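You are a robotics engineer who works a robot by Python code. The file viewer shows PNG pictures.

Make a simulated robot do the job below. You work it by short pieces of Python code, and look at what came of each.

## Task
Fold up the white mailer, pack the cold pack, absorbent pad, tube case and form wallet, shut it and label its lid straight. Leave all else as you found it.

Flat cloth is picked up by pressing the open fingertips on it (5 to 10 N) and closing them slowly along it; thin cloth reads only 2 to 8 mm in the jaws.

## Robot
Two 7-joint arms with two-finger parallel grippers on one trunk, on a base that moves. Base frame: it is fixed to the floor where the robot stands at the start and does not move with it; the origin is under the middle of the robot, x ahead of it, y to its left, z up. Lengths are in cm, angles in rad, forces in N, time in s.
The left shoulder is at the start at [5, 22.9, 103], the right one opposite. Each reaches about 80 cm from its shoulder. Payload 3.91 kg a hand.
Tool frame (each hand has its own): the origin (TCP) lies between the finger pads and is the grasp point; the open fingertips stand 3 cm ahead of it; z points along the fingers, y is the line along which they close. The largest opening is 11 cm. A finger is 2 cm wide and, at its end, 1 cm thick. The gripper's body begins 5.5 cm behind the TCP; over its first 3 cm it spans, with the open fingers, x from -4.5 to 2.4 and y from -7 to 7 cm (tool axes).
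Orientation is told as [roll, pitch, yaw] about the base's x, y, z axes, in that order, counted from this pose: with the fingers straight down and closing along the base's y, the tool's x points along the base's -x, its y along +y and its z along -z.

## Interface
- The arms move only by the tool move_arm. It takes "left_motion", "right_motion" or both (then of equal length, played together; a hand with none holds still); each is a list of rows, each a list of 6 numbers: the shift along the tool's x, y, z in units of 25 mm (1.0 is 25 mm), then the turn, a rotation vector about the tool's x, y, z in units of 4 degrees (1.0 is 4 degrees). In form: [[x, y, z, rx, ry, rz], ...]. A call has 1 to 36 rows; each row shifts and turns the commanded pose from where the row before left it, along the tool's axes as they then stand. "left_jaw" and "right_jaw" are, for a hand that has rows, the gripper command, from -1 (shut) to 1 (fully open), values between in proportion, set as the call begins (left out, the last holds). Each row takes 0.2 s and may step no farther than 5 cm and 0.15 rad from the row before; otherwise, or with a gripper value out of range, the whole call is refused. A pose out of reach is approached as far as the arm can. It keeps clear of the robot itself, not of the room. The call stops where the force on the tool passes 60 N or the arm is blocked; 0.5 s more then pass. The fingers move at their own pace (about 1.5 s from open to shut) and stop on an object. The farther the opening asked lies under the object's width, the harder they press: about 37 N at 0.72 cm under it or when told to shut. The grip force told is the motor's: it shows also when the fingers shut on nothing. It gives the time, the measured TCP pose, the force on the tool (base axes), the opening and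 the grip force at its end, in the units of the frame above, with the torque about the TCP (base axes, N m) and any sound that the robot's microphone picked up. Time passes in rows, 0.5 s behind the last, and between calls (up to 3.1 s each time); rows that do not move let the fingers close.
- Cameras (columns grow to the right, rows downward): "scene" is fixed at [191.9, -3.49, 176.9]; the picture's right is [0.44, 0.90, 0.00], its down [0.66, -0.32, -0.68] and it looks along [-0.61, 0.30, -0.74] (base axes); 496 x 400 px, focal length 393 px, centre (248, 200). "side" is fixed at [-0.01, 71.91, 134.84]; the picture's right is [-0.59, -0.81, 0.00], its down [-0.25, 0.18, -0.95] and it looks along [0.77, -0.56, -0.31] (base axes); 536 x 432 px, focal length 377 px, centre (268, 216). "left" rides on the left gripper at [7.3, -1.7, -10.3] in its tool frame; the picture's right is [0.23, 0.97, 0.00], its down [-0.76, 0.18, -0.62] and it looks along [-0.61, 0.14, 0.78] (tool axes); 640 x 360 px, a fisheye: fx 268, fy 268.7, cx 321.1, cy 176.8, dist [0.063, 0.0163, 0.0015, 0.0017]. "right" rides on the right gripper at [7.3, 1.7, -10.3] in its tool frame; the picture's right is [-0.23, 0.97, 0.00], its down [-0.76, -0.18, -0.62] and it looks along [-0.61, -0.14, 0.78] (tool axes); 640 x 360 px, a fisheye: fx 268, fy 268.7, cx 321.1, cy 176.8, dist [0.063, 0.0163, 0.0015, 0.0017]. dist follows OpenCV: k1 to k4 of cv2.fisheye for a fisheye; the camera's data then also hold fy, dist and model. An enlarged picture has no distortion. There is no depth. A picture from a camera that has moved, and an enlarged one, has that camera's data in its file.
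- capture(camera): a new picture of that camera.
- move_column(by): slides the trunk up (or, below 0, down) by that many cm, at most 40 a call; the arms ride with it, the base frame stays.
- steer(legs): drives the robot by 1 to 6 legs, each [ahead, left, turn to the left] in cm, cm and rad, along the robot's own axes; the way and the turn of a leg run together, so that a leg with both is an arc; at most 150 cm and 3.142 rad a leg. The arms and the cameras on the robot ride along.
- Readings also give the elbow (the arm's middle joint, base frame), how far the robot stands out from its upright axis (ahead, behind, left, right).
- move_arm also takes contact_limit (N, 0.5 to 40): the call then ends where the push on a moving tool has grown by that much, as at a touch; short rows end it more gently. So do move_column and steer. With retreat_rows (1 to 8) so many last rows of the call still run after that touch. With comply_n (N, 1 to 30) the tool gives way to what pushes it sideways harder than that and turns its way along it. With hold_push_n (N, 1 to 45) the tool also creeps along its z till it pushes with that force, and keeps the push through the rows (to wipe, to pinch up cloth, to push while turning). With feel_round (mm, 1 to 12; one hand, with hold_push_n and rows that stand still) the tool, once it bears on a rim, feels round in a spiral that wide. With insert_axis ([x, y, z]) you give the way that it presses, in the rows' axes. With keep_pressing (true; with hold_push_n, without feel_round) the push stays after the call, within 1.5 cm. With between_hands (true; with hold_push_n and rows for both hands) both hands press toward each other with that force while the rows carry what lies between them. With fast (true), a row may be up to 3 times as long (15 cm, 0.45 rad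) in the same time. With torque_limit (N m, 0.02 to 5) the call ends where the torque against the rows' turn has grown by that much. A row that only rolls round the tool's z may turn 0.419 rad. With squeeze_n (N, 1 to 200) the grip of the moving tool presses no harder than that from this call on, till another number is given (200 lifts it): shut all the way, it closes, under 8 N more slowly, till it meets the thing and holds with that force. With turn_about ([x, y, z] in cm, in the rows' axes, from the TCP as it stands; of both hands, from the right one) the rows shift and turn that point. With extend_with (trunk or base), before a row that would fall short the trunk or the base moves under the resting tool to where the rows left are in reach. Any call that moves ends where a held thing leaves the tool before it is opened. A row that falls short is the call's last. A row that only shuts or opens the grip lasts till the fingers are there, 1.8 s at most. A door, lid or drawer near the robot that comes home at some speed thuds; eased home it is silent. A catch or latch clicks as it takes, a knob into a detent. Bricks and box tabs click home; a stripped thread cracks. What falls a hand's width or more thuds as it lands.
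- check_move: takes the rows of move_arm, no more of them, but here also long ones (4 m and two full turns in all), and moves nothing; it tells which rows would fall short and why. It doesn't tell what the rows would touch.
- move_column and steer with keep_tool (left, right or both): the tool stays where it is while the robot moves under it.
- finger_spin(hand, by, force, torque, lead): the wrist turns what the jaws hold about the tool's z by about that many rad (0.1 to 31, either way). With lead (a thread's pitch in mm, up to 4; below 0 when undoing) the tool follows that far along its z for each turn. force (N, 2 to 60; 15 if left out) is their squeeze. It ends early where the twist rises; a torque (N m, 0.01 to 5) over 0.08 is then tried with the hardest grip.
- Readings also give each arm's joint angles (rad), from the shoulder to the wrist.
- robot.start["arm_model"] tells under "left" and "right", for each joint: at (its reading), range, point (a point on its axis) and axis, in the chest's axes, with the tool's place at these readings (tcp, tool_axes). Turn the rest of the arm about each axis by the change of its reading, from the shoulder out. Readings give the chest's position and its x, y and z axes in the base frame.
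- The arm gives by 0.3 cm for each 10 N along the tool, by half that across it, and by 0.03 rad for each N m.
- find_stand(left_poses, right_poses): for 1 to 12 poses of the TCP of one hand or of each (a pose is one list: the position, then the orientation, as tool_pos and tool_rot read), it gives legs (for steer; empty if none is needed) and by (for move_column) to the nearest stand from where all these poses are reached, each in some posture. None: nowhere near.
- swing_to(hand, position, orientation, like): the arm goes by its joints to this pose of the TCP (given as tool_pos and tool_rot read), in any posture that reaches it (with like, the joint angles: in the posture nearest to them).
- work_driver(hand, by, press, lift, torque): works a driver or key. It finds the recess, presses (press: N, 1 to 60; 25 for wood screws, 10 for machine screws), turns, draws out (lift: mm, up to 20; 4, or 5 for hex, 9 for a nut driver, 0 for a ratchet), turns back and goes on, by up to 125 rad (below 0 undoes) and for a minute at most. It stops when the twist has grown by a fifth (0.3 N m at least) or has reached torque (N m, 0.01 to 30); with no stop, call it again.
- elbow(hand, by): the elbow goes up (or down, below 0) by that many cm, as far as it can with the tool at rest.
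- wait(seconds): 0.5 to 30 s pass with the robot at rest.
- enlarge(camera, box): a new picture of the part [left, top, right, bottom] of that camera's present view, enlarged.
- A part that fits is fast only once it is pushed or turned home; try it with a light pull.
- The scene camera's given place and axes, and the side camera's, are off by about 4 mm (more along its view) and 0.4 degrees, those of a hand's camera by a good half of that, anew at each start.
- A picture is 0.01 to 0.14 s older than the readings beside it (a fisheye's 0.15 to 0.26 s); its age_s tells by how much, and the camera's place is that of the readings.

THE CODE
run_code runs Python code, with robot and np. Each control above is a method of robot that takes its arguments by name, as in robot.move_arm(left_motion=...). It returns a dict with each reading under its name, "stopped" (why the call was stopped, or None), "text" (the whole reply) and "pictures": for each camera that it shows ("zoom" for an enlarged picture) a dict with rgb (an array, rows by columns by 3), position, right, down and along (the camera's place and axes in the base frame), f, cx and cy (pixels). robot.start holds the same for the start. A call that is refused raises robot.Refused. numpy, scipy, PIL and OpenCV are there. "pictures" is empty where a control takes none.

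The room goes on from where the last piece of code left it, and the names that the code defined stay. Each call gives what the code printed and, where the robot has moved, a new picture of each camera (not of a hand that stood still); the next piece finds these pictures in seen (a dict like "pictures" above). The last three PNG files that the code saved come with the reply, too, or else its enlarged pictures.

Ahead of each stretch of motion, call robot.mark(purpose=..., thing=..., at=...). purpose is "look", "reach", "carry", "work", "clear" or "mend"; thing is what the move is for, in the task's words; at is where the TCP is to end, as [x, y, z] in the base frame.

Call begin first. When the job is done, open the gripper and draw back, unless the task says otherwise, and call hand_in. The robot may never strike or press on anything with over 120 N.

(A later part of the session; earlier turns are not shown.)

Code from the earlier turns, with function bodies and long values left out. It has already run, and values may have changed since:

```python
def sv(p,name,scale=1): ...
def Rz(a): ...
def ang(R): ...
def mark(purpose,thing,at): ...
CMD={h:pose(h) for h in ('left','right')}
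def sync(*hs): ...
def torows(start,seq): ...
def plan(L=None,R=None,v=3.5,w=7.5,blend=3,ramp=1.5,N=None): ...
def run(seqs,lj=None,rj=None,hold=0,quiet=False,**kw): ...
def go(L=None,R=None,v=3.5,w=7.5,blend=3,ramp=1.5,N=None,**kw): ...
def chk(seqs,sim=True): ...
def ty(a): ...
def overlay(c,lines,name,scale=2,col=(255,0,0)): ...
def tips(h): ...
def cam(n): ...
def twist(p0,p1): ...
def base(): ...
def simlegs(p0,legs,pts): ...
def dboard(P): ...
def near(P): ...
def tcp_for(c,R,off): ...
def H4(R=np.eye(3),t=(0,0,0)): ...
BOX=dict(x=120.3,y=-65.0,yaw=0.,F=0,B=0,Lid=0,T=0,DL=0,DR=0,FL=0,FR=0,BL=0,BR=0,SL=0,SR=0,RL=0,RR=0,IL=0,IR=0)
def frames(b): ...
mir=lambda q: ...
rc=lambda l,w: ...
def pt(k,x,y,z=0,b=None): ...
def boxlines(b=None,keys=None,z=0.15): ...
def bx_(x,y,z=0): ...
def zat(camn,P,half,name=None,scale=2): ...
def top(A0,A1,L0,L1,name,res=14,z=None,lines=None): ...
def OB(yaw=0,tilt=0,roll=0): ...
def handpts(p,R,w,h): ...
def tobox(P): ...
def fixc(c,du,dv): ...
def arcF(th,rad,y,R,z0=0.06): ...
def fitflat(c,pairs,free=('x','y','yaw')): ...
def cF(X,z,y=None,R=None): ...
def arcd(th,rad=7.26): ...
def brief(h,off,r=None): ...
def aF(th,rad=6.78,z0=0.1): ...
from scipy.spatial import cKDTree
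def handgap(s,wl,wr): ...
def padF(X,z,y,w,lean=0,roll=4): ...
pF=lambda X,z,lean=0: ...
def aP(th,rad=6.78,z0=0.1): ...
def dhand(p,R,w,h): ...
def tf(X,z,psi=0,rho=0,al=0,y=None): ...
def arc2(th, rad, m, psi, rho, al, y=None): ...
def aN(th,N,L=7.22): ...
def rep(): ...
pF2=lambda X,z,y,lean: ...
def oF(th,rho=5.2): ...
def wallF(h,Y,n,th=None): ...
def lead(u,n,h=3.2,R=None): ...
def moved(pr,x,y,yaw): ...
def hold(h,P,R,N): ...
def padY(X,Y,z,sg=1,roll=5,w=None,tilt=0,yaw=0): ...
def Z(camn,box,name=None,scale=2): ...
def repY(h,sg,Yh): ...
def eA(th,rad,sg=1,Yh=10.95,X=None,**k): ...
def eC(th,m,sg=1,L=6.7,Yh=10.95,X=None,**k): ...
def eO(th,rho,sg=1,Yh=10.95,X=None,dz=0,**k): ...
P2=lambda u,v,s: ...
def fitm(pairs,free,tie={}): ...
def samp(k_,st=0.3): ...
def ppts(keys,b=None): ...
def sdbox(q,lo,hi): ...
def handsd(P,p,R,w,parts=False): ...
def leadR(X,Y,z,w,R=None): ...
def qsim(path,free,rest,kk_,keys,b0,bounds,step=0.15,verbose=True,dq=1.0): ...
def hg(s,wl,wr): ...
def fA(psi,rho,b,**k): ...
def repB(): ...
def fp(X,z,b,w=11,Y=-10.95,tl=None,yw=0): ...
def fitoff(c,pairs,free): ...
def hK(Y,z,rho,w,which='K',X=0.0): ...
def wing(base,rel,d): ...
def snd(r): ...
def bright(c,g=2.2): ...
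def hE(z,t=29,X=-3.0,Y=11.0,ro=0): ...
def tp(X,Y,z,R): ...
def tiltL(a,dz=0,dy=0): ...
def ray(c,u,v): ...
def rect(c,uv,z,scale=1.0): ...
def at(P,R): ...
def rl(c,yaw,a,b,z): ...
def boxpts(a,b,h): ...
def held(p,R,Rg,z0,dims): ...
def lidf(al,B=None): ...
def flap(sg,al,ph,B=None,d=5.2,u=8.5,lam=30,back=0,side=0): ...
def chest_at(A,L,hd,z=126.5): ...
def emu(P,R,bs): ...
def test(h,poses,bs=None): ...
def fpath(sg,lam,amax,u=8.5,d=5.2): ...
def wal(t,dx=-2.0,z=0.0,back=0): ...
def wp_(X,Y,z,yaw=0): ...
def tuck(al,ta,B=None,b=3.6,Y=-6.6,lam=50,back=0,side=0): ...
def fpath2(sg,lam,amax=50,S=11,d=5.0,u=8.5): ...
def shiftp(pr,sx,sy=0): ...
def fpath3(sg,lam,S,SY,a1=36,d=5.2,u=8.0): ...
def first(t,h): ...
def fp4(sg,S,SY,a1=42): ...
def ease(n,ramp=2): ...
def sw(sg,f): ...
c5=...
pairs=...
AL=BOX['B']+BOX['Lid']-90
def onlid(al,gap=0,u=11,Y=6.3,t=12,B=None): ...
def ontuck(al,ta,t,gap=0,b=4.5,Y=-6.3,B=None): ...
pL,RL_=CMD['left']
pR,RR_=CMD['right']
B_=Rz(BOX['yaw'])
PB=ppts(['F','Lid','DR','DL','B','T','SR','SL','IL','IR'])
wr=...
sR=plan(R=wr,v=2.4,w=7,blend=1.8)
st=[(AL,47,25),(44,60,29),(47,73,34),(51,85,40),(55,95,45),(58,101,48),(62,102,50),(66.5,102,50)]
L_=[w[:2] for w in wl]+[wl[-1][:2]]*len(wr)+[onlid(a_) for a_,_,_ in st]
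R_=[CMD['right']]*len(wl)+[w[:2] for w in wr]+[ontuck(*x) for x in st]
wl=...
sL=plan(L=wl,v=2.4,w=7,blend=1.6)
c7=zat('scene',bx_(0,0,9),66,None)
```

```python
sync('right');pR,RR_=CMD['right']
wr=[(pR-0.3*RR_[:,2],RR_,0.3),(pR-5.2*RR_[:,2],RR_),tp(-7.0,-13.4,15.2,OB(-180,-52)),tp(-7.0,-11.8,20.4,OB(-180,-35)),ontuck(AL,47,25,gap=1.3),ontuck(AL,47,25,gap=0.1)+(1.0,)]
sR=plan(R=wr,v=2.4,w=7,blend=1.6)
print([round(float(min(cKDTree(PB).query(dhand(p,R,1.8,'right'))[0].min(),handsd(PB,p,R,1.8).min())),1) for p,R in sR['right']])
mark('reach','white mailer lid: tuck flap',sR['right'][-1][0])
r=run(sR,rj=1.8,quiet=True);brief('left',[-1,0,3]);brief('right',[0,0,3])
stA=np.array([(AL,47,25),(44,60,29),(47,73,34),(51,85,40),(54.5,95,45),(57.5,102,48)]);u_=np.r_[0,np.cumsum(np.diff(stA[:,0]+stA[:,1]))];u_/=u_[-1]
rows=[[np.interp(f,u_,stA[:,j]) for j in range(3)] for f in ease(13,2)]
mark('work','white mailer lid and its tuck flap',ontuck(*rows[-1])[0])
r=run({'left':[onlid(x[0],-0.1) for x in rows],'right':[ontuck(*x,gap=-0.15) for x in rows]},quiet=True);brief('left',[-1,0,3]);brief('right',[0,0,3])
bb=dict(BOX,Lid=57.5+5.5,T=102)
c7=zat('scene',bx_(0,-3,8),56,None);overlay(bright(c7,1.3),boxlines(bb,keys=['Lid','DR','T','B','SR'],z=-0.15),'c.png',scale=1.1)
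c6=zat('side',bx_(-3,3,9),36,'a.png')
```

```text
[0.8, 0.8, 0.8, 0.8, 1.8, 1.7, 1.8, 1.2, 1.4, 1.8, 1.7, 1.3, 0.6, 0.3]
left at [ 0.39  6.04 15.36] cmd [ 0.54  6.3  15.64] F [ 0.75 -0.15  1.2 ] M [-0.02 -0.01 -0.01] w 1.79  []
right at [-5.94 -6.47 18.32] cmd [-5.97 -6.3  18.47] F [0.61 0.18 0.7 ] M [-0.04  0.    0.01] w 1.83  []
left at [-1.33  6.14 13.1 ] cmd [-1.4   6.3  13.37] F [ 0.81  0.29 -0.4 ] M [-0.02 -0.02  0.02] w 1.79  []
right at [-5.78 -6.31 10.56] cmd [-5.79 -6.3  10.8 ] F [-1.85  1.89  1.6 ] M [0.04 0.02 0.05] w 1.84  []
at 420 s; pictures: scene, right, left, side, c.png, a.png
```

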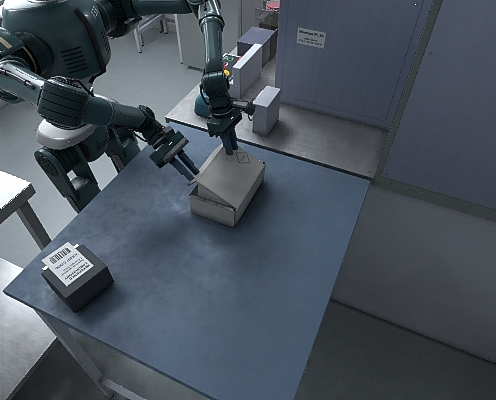

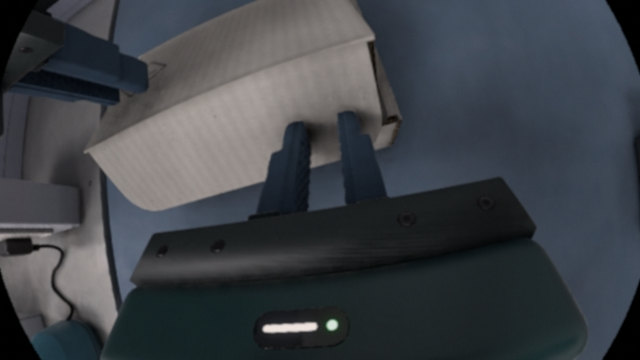

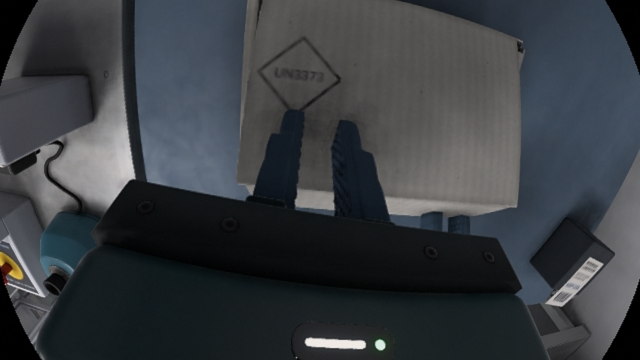

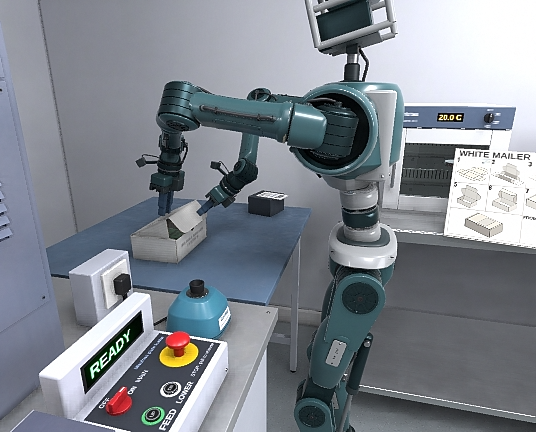

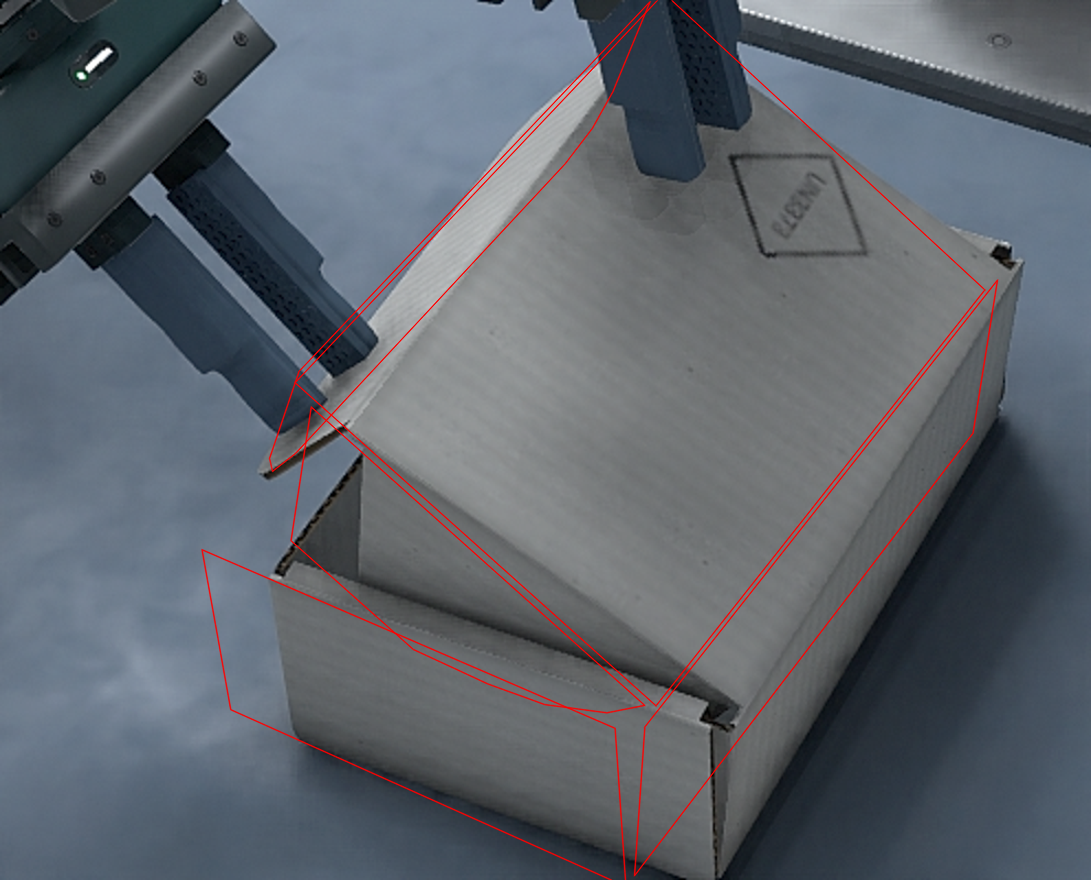

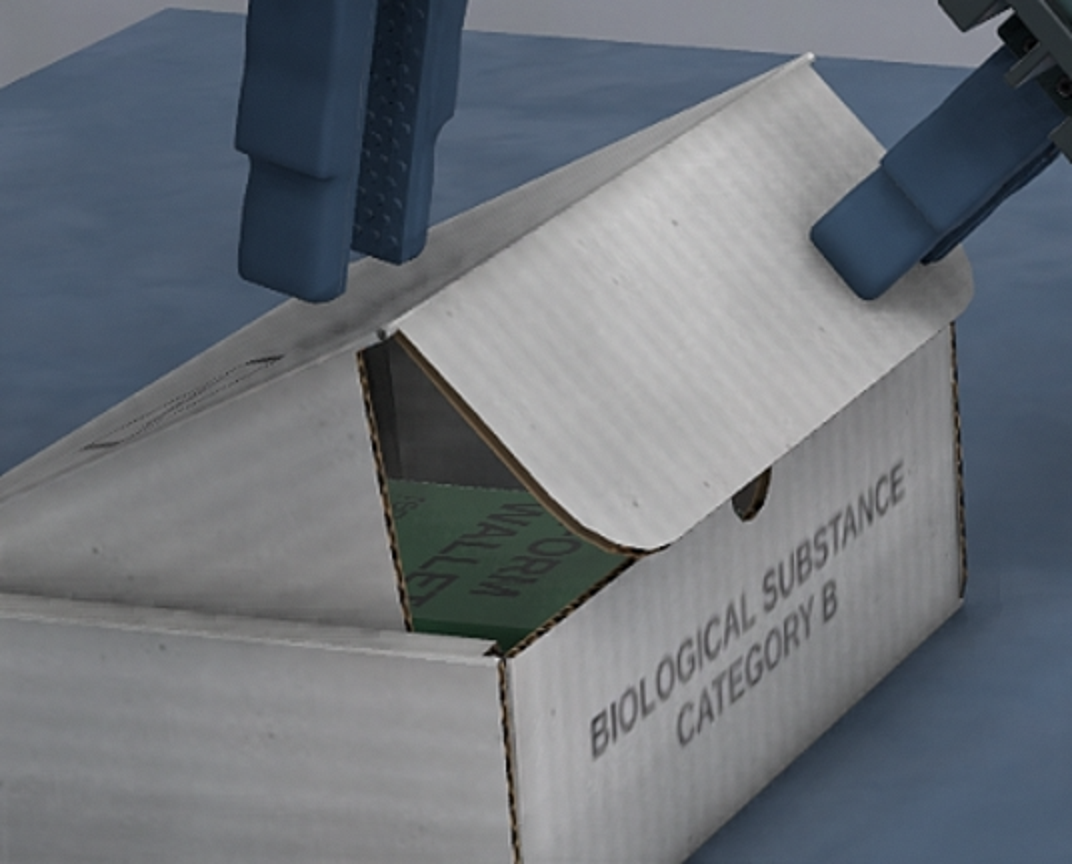

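```python
BOX.update(x=106.3,Lid=70,T=72)
c8=zat('scene',bx_(0,0,7),62,None);sv(bright(c8,1.3),'b.png',1.3)
pairs=[(c7,('SR',(0,-7.3,-0.15),P2(295,733,1.1))),(c7,('SR',(7.3,-7.3,-0.1),P2(271,577,1.1))),(c7,('SR',(7.3,7.3,-0.1),P2(711,727,1.1))),
(c7,('SL',(0,-7.3,-0.15),P2(1000,408,1.1))),(c7,('Lid',(13.9,-10.2,-0.1),P2(349,425,1.1))),(c7,('Lid',(0,-10.2,-0.1),P2(740,712,1.1))),(c7,('Lid',(0,10.2,-0.1),P2(1013,270,1.1))),(c7,('T',(6.3,-8.4,0),P2(264,474,1.1)))]
fitm(pairs,('x','y','yaw','B','Lid','T'))
overlay(bright(c8,1.3),boxlines(keys=['Lid','DR','T','B','SR'],z=-0.15),'c.png',scale=1.2)
overlay(c6,boxlines(keys=['Lid','T','F','SL'],z=-0.15),'a.png',scale=1)
brief('left',[-1,0,3]);brief('right',[1,0,3]);brief('right',[-1,0,3]);print(tobox(pt(BOX,'T',(6.6,0,0))) if False else tobox((frames(BOX)['T']@[6.6,0,0,1])[:3]),tobox((frames(BOX)['T']@[0,0,0,1])[:3]))
```

```text
{'x': 105.03, 'y': -48.32, 'yaw': 0.79, 'B': 85.04, 'Lid': 69.03, 'T': 75.24} res [-1.  5. -3.  1. -2.  1.  4. -2. -4.  5.  2. -7. -1.  1.  5. -5.]
left at [-2.22  5.8  13.1 ] cmd [-2.28  5.97 13.37] F [ 0.83  0.22 -0.4 ] M [-0.02 -0.02  0.02] w 1.79  []
right at [-7.08 -6.26 11.3 ] cmd [-7.1  -6.25 11.54] F [-1.67  2.05  1.6 ] M [0.04 0.02 0.05] w 1.84  []
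right at [-8.43 -6.15  9.83] cmd [-8.44 -6.14 10.06] F [-1.67  2.05  1.6 ] M [0.04 0.02 0.05] w 1.84  []
[-9.02 -0.    8.5 ] [-4.72 -0.   13.5 ]
at 420 s; pictures: b.png, c.png, a.png
```

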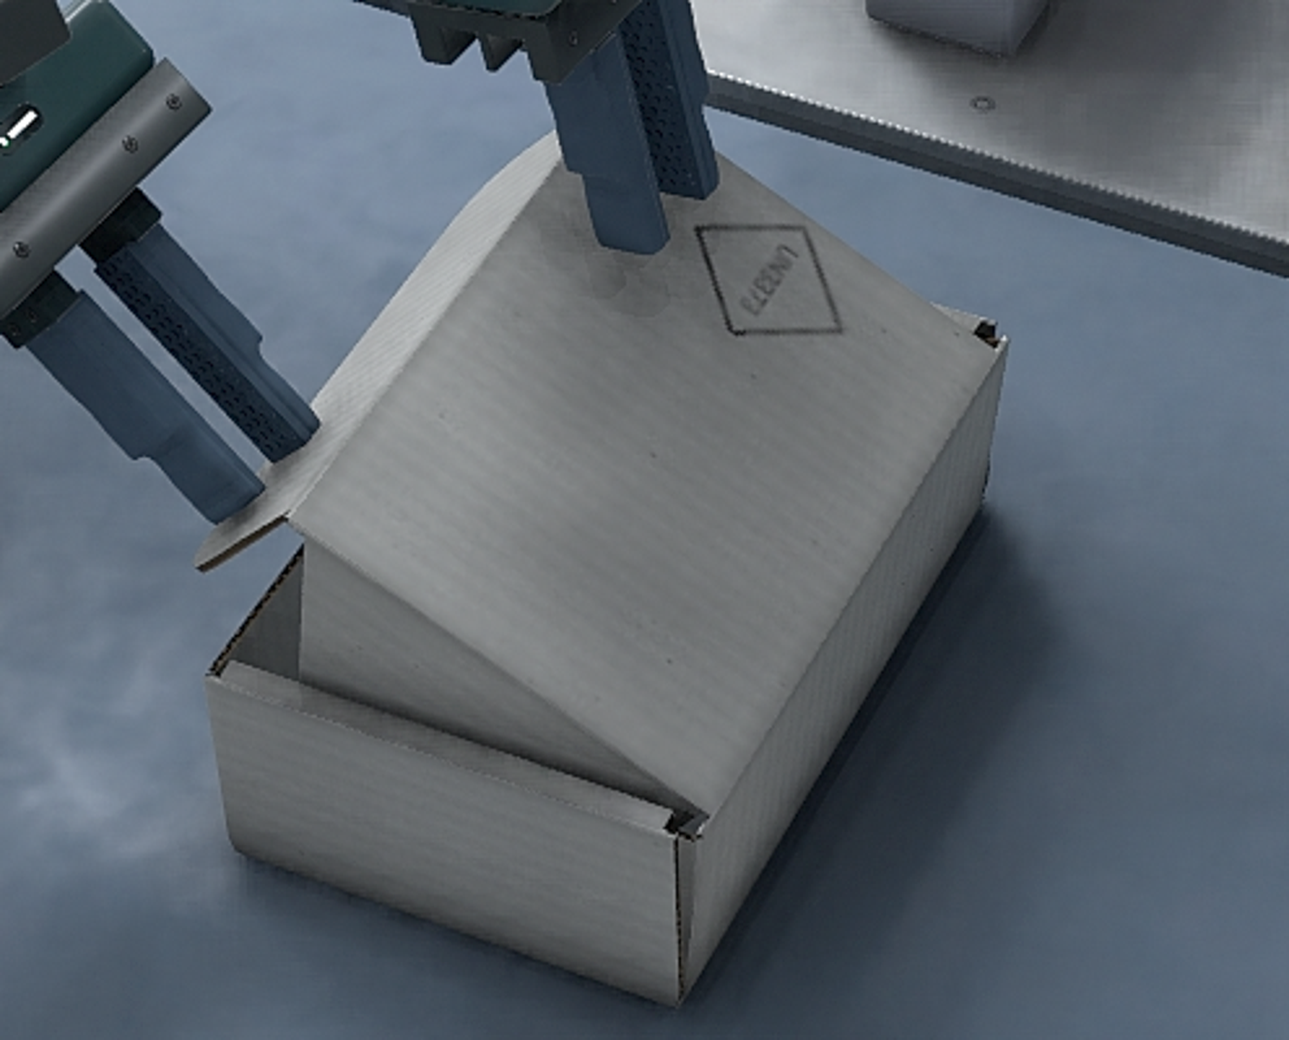

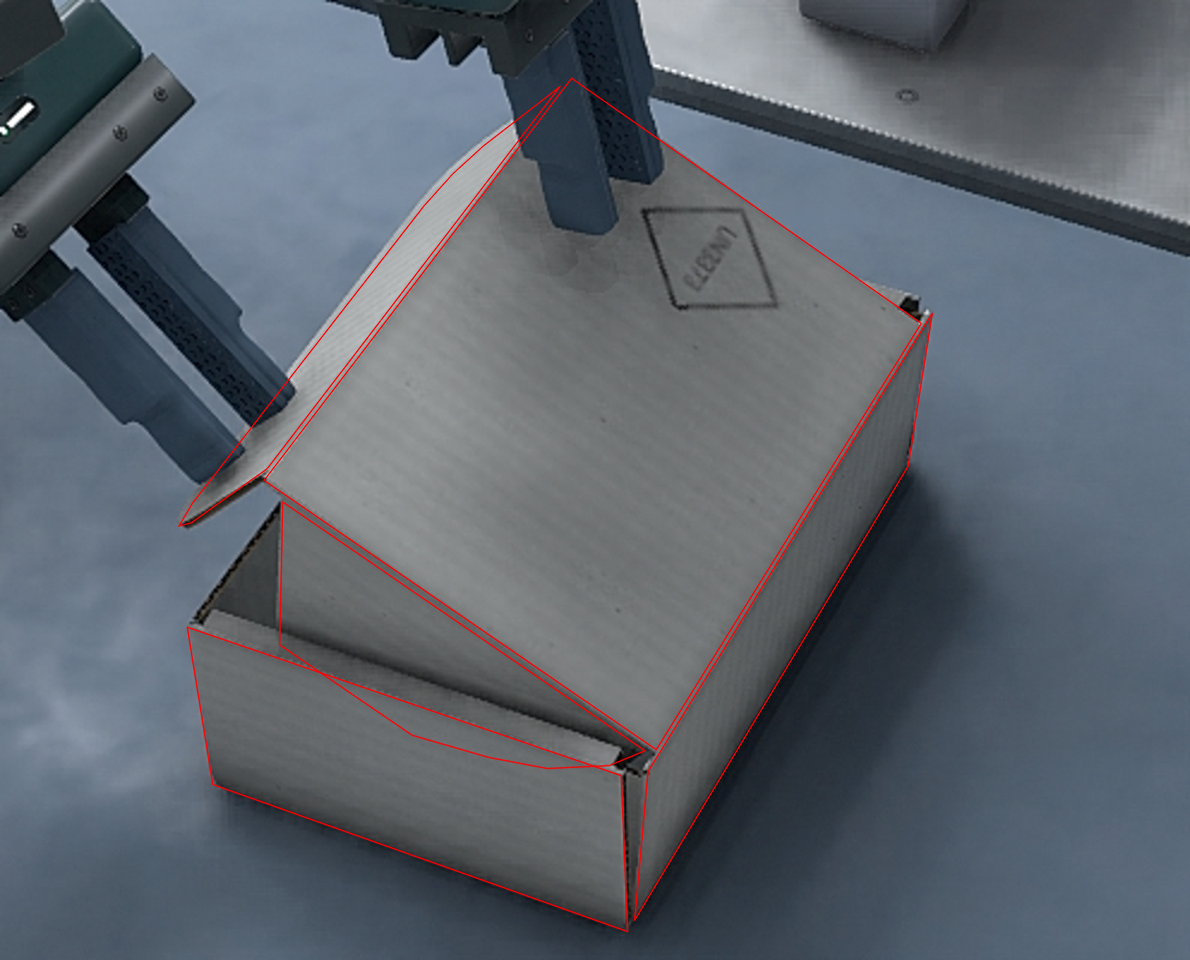

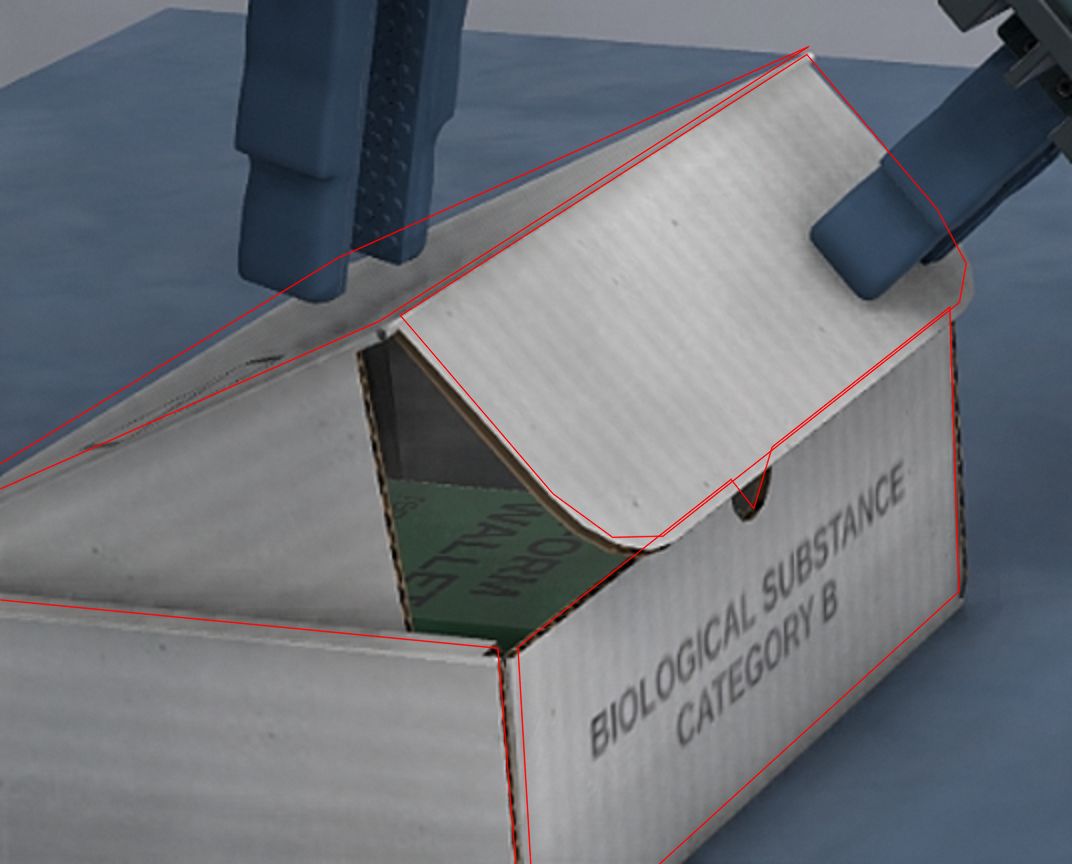

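```python
sync();AL=BOX['B']+BOX['Lid']-90;pL,RL_=CMD['left'];pR,RR_=CMD['right'];B_=Rz(BOX['yaw'])
HK=dict(u=0.95,Y=0.5,t=23)
wl=[(pL+[0.4,0,0.7],RL_),onlid(AL,1.3,**HK),onlid(AL,0.1,**HK)+(0.7,)]
sL=plan(L=wl,v=2.0,w=5,blend=1.0);hp=onlid(AL,0,**HK);pr=(hp[0]+B_@[-0.3,0,-0.85],hp[1])
sL['left']+=[(hp[0]+B_@[-0.05,0,-0.25],hp[1]),(hp[0]+B_@[-0.18,0,-0.55],hp[1]),pr];chk(sL);print(hg(sL,1.8,1.8).min())
PB=ppts(['Lid','T'],dict(BOX,Lid=64));print([round(float(x.min()),1) for x in handsd(PB,*hp,1.8,True)])
def far(al,ta,b=3.25,t=49,Y=-6.25,gap=0,yaw=-5):
    H,eu,en=lidf(al);a=np.radians(al+ta);et=np.array([-np.sin(a),0,np.cos(a)]);eo=np.array([np.cos(a),0,np.sin(a)]);R=OB(-180+yaw,-t)
    return (tcp_for(bx_(*(H+13.9*eu+b*et+(0.15+gap)*eo+[0,Y,0])),R,[1,0,3]),R)
p,R=far(AL,75.2,t=48);print(tobox(p+R@[1,0,3]),tobox(pR+RR_@[1,0,3]),ang(R),ang(RR_))
for al,ta in ((63,83),(61.5,90),(59.5,97),(59,100),(63,100),(67,100)):
    b_=dict(BOX,Lid=al+90-BOX['B'],T=ta);p,R=far(al,ta);print(al,ta,'tip',tobox((frames(b_)['T']@[6.6,0,0,1])[:3]),'near corner',tobox(p+R@[-1,0,3]))
```

```text
12 rows: every row is in reach
  left q [ 1.52 -0.14 -2.11  0.73 -1.56  0.94  1.  ] err 0.00 elb [ 83.22 -28.88 124.27] minclr [93.5 94.2 94.5 95.5]
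7.4
[0.1, 0.1, 2.4]
[-6.95 -6.25 11.14] [-7.08 -6.26 11.3 ] [175.79 -48.     0.  ] [176.17 -47.5   -0.57]
63 83 tip [-8.29 -0.    8.26] near corner [-7.85 -6.14  9.61]
61.5 90 tip [-7.58 -0.    8.25] near corner [-7.42 -6.14  9.76]
59.5 97 tip [-6.83 -0.    8.42] near corner [-6.94 -6.14 10.05]
59 100 tip [-6.5  -0.    8.42] near corner [-6.75 -6.14 10.09]
63 100 tip [-6.53 -0.    7.42] near corner [-7.   -6.14  9.16]
67 100 tip [-6.5  -0.    6.42] near corner [-7.2  -6.14  8.21]
at 420 s; pictures: scene, side
```

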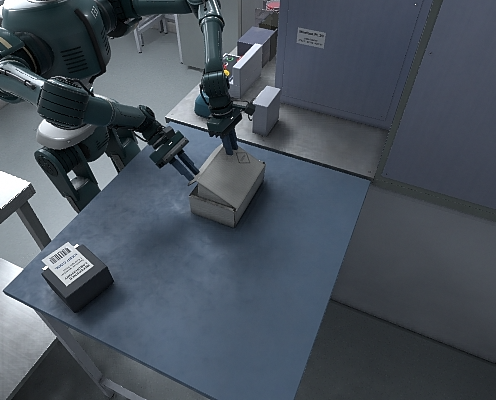

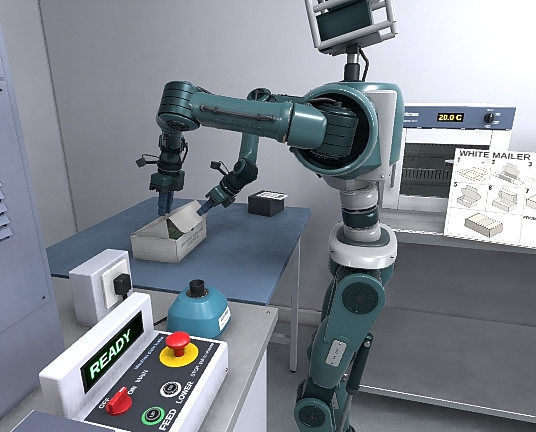

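```python
mark('mend','white mailer, held down at the lid hinge',sL['left'][-1][0])
r=run(sL,quiet=True);brief('left',[-1,0,3]);brief('right',[1,0,3])
if r['left_ft_force'][2]>9:
    seq=[far(64,76,t=48,gap=0.1,yaw=-4.5),far(63.6,80,t=48,yaw=-4),far(62.8,84.5,yaw=-3),far(61.7,89,yaw=-2.2),far(60.5,93.5,yaw=-1.5),far(59.4,97.5,yaw=-1,gap=-0.08),far(59,100,yaw=-1,gap=-0.12)]
    mark('mend','white mailer lid: tuck flap',seq[-1][0])
    r=run({'right':seq},quiet=True);brief('left',[-1,0,3]);brief('right',[1,0,3])
bb=dict(BOX,Lid=64,T=100)
c7=zat('scene',bx_(0,-3,7),56,None);overlay(bright(c7,1.3),boxlines(bb,keys=['Lid','DR','T','B','SR'],z=-0.15),'c.png',scale=1.1)
c6=zat('side',bx_(-4,3,9),30,'a.png')
```

```text
left at [7.05 0.63 7.93] cmd [6.69 0.5  7.12] F [ 5.95 -0.67 13.2 ] M [-0.07 -0.22  0.09] w 1.79  []
right at [-7.13 -6.28 11.28] cmd [-7.08 -6.26 11.3 ] F [-1.29  0.95  1.8 ] M [0.05 0.04 0.  ] w 1.83  []
left at [7.07 0.58 7.96] cmd [6.69 0.5  7.12] F [ 7.47  0.67 13.8 ] M [-0.04 -0.29 -0.05] w 1.79  []
right at [-5.64 -6.24 11.55] cmd [-5.33 -6.25 11.56] F [-5.71 -1.22  2.  ] M [0.01 0.04 0.05] w 1.79  []
at 424 s; pictures: scene, right, left, side, c.png, a.png
```

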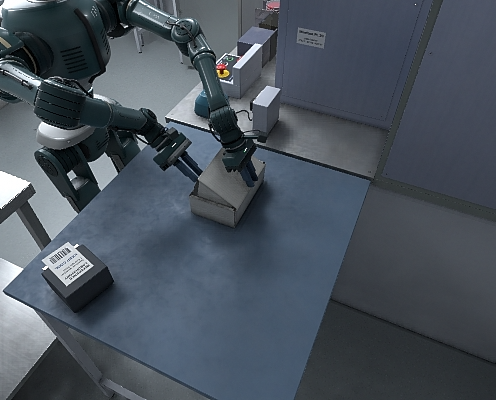

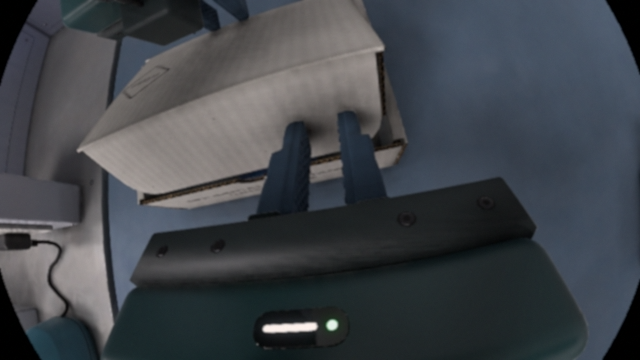

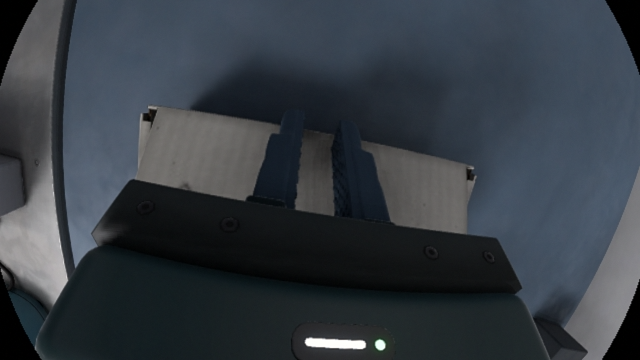

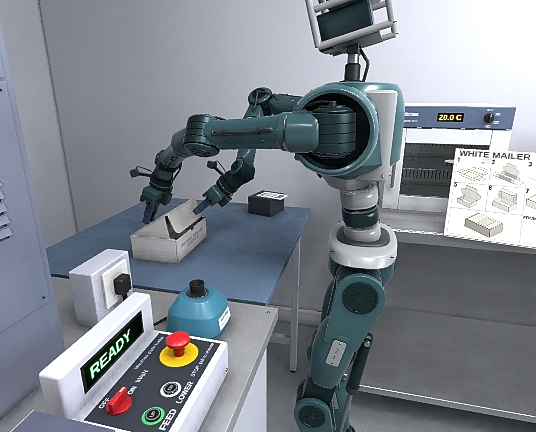

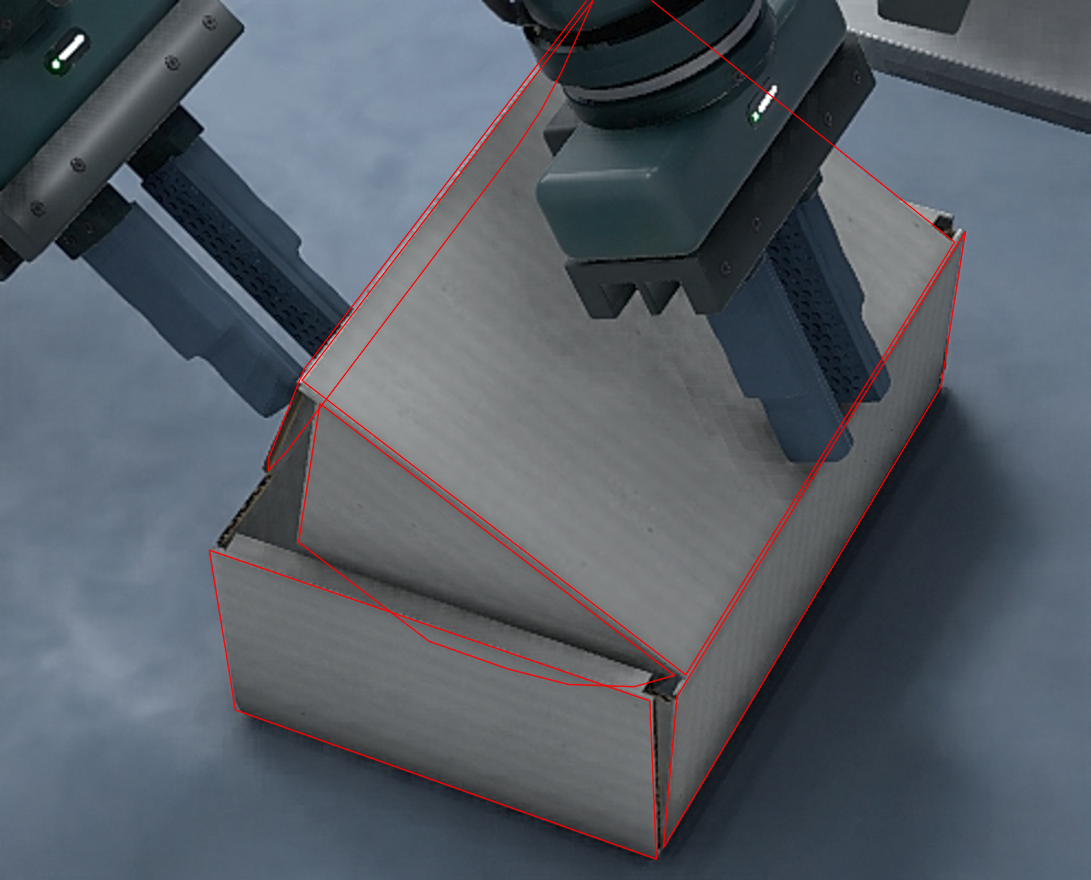

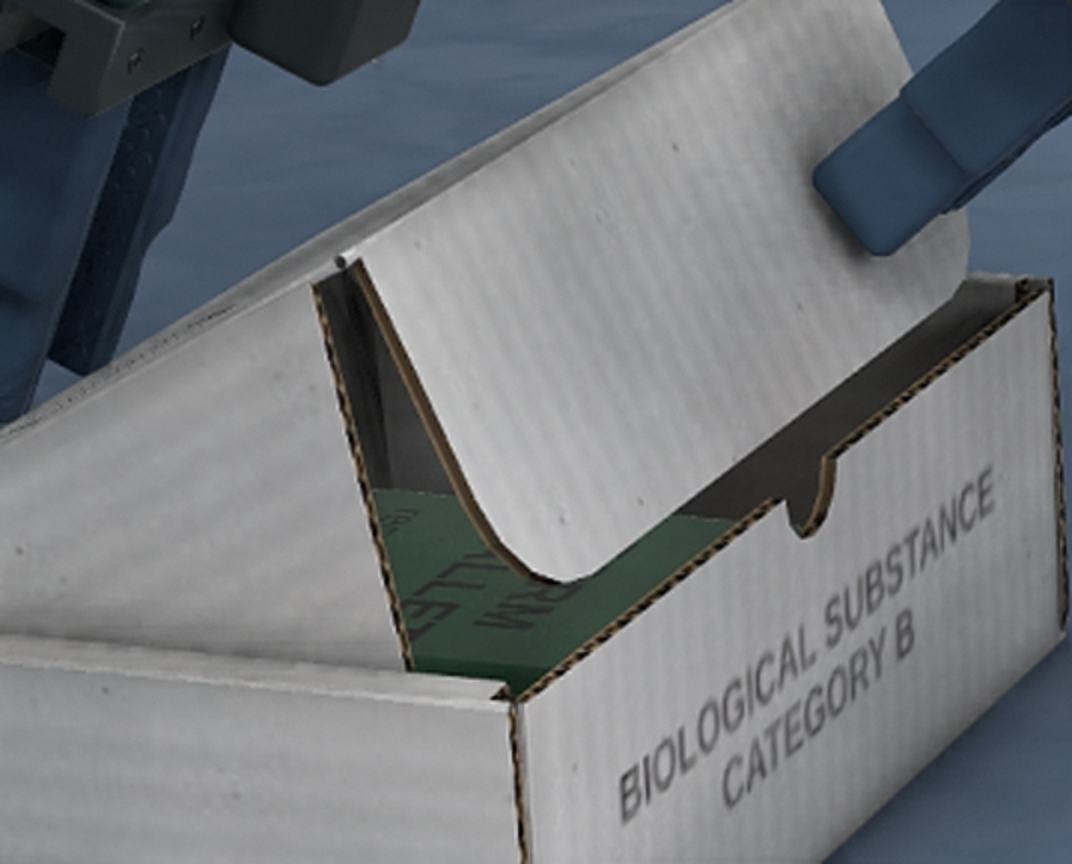

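```python
seq=[far(a_,100,yaw=-1,gap=-0.12) for a_ in (60,62,64.5,66.7,68.3,69)]
pL,RL_=CMD['left']
mark('work','white mailer lid and its tuck flap',seq[-1][0])
r=run({'right':seq,'left':[(pL+B_@[-0.05*f,0,-0.15*f],RL_) for f in np.linspace(0.2,1,6)]},quiet=True);brief('left',[-1,0,3]);brief('right',[1,0,3]);brief('right',[-1,0,3]);print(snd(r))
bb=dict(BOX,Lid=74,T=100)
c7=zat('scene',bx_(0,-3,7),56,None);overlay(bright(c7,1.3),boxlines(bb,keys=['Lid','DR','T','B','SR'],z=-0.15),'c.png',scale=1.1)
c6=zat('side',bx_(-4,3,9),30,'a.png')
```

```text
left at [6.96 0.78 7.84] cmd [6.64 0.5  6.97] F [ 5.66  0.22 11.  ] M [-0.04 -0.22  0.02] w 1.79  []
right at [-6.09 -6.31  9.3 ] cmd [-5.85 -6.25  9.22] F [-4.48  1.66  1.3 ] M [ 0.05 -0.    0.08] w 1.82  []
right at [-7.4  -6.28  7.79] cmd [-7.16 -6.23  7.71] F [-4.48  1.66  1.3 ] M [ 0.05 -0.    0.08] w 1.82  []
[]
at 426 s; pictures: scene, right, side, c.png, a.png
```

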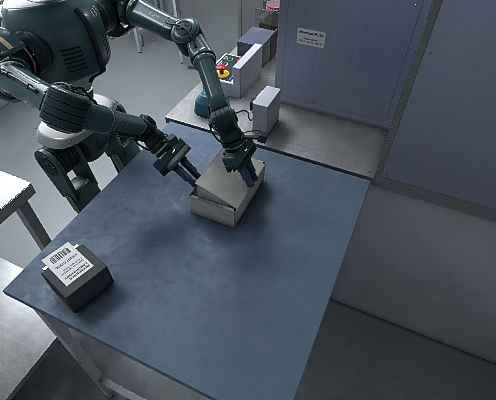

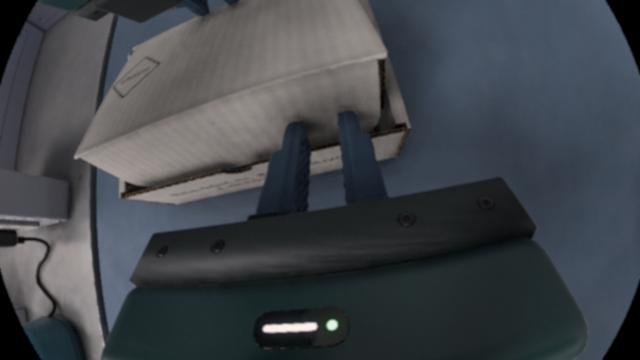

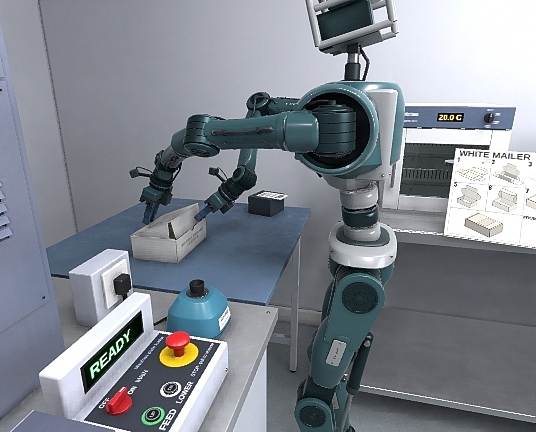

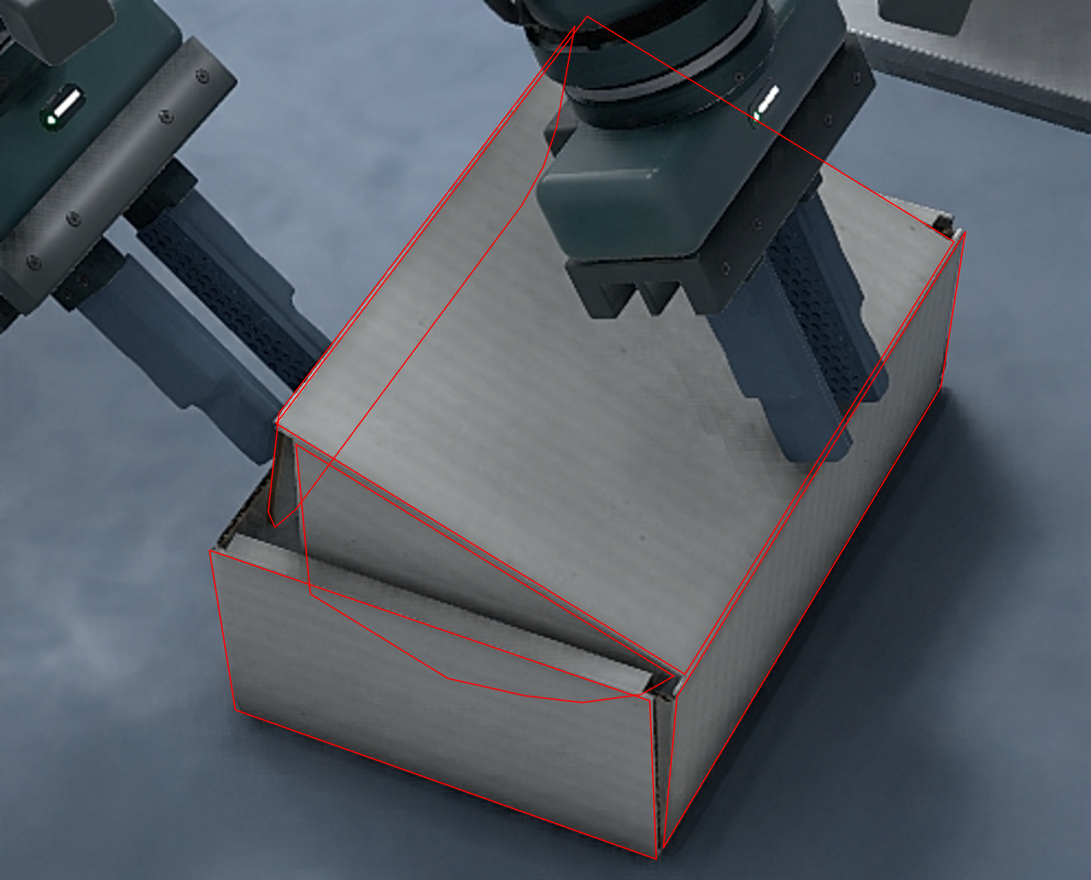

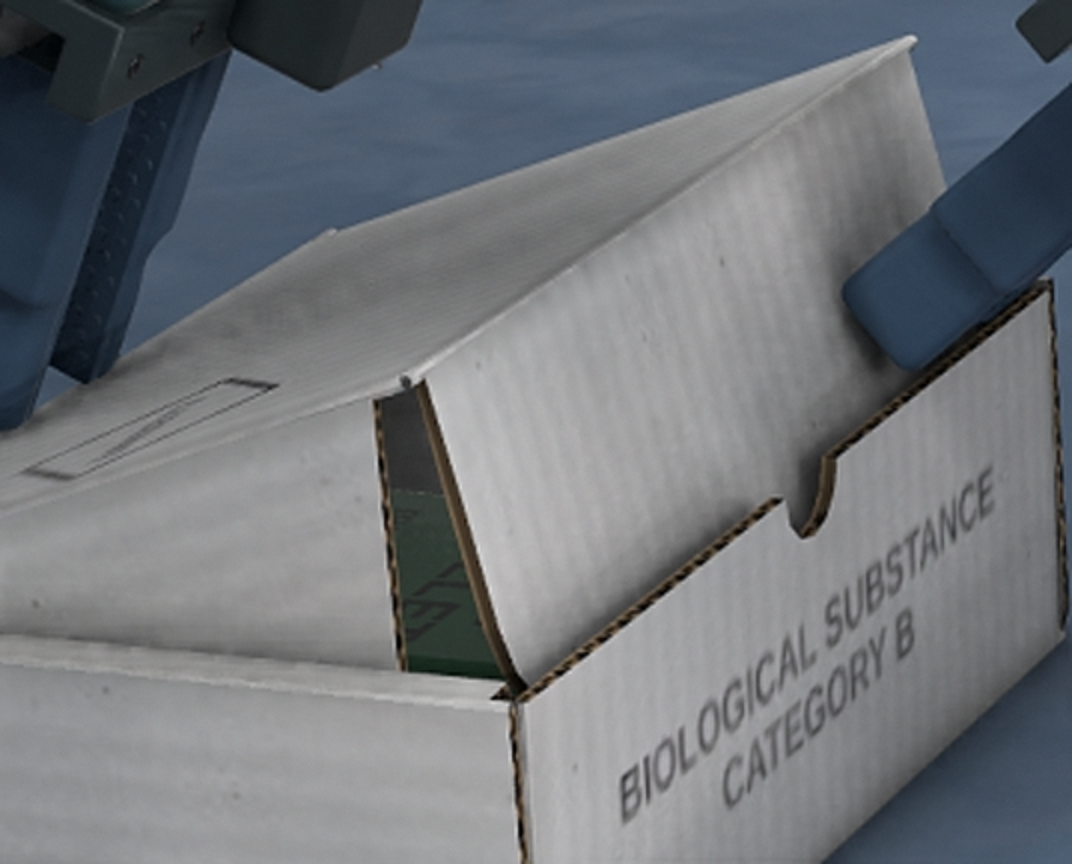

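```python
pR,RR_=CMD['right'];pL,RL_=CMD['left']
def nearc(X,z,t,Y=-6.3): R=OB(-180,-t);return (tcp_for(bx_(X,Y,z),R,[-1,0,3]),R)
def onlidR(al,gap=0,u=12.2,t=38): p,R=onlid(al,gap,u=u,Y=-6.3,t=t);return (p,R)
wr=[nearc(-8.9,8.0,49)+(0.7,),nearc(-9.0,12.0,46),nearc(-6.3,14.4,41),onlidR(69,1.3),onlidR(69,0.1)+(0.8,)]+[onlidR(a_,-0.15)+(0.9,) for a_ in (74,80,86)]+[onlidR(91,-0.2)+(0.5,)]
s=plan(R=wr,v=1.8,w=5,blend=0.8,ramp=1);n=len(s['right'])
s['left']=[(pL+B_@[0.15*min(1,i/3),0,-0.2*max(0,(i-n+7)/6)],RL_) for i in range(n)];chk(s,False);print(hg(s,1.8,1.8).min())
PB=ppts(['Lid','T','F'],dict(BOX,Lid=74,T=96));print([round(float(handsd(PB,p,R,1.8).min()),1) for p,R in s['right']])
mark('work','white mailer lid, pressed shut',s['right'][-1][0])
r=run(s,quiet=True);brief('left',[-1,0,3]);brief('right',[-1,0,3]);print(snd(r))
bb=dict(BOX,Lid=95.5,T=84)
c7=zat('scene',bx_(0,-3,6),56,None);overlay(bright(c7,1.3),boxlines(bb,keys=['Lid','B','SR'],z=-0.15),'c.png',scale=1.1)
c6=zat('side',bx_(-2,3,6),36,'a.png')
```

```text
18 rows: every row is in reach
2.7
[0.1, 0.8, 1.5, 2.1, 2.5, 2.3, 2.2, 1.6, 1.5, 0.8, 0.1, -0.4, -0.4, -0.4, -0.5, -0.6, -0.7, -0.7]
left at [6.91 0.76 7.57] cmd [6.79 0.5  6.77] F [ 0.19  1.01 12.1 ] M [0.03 0.02 0.02] w 1.79  []
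right at [-4.44 -6.44  7.3 ] cmd [-4.42 -6.3   7.16] F [-0.47  1.31  2.6 ] M [ 0.05 -0.   -0.01] w 1.8  []
[]
at 430 s; pictures: scene, right, side, c.png, a.png
```

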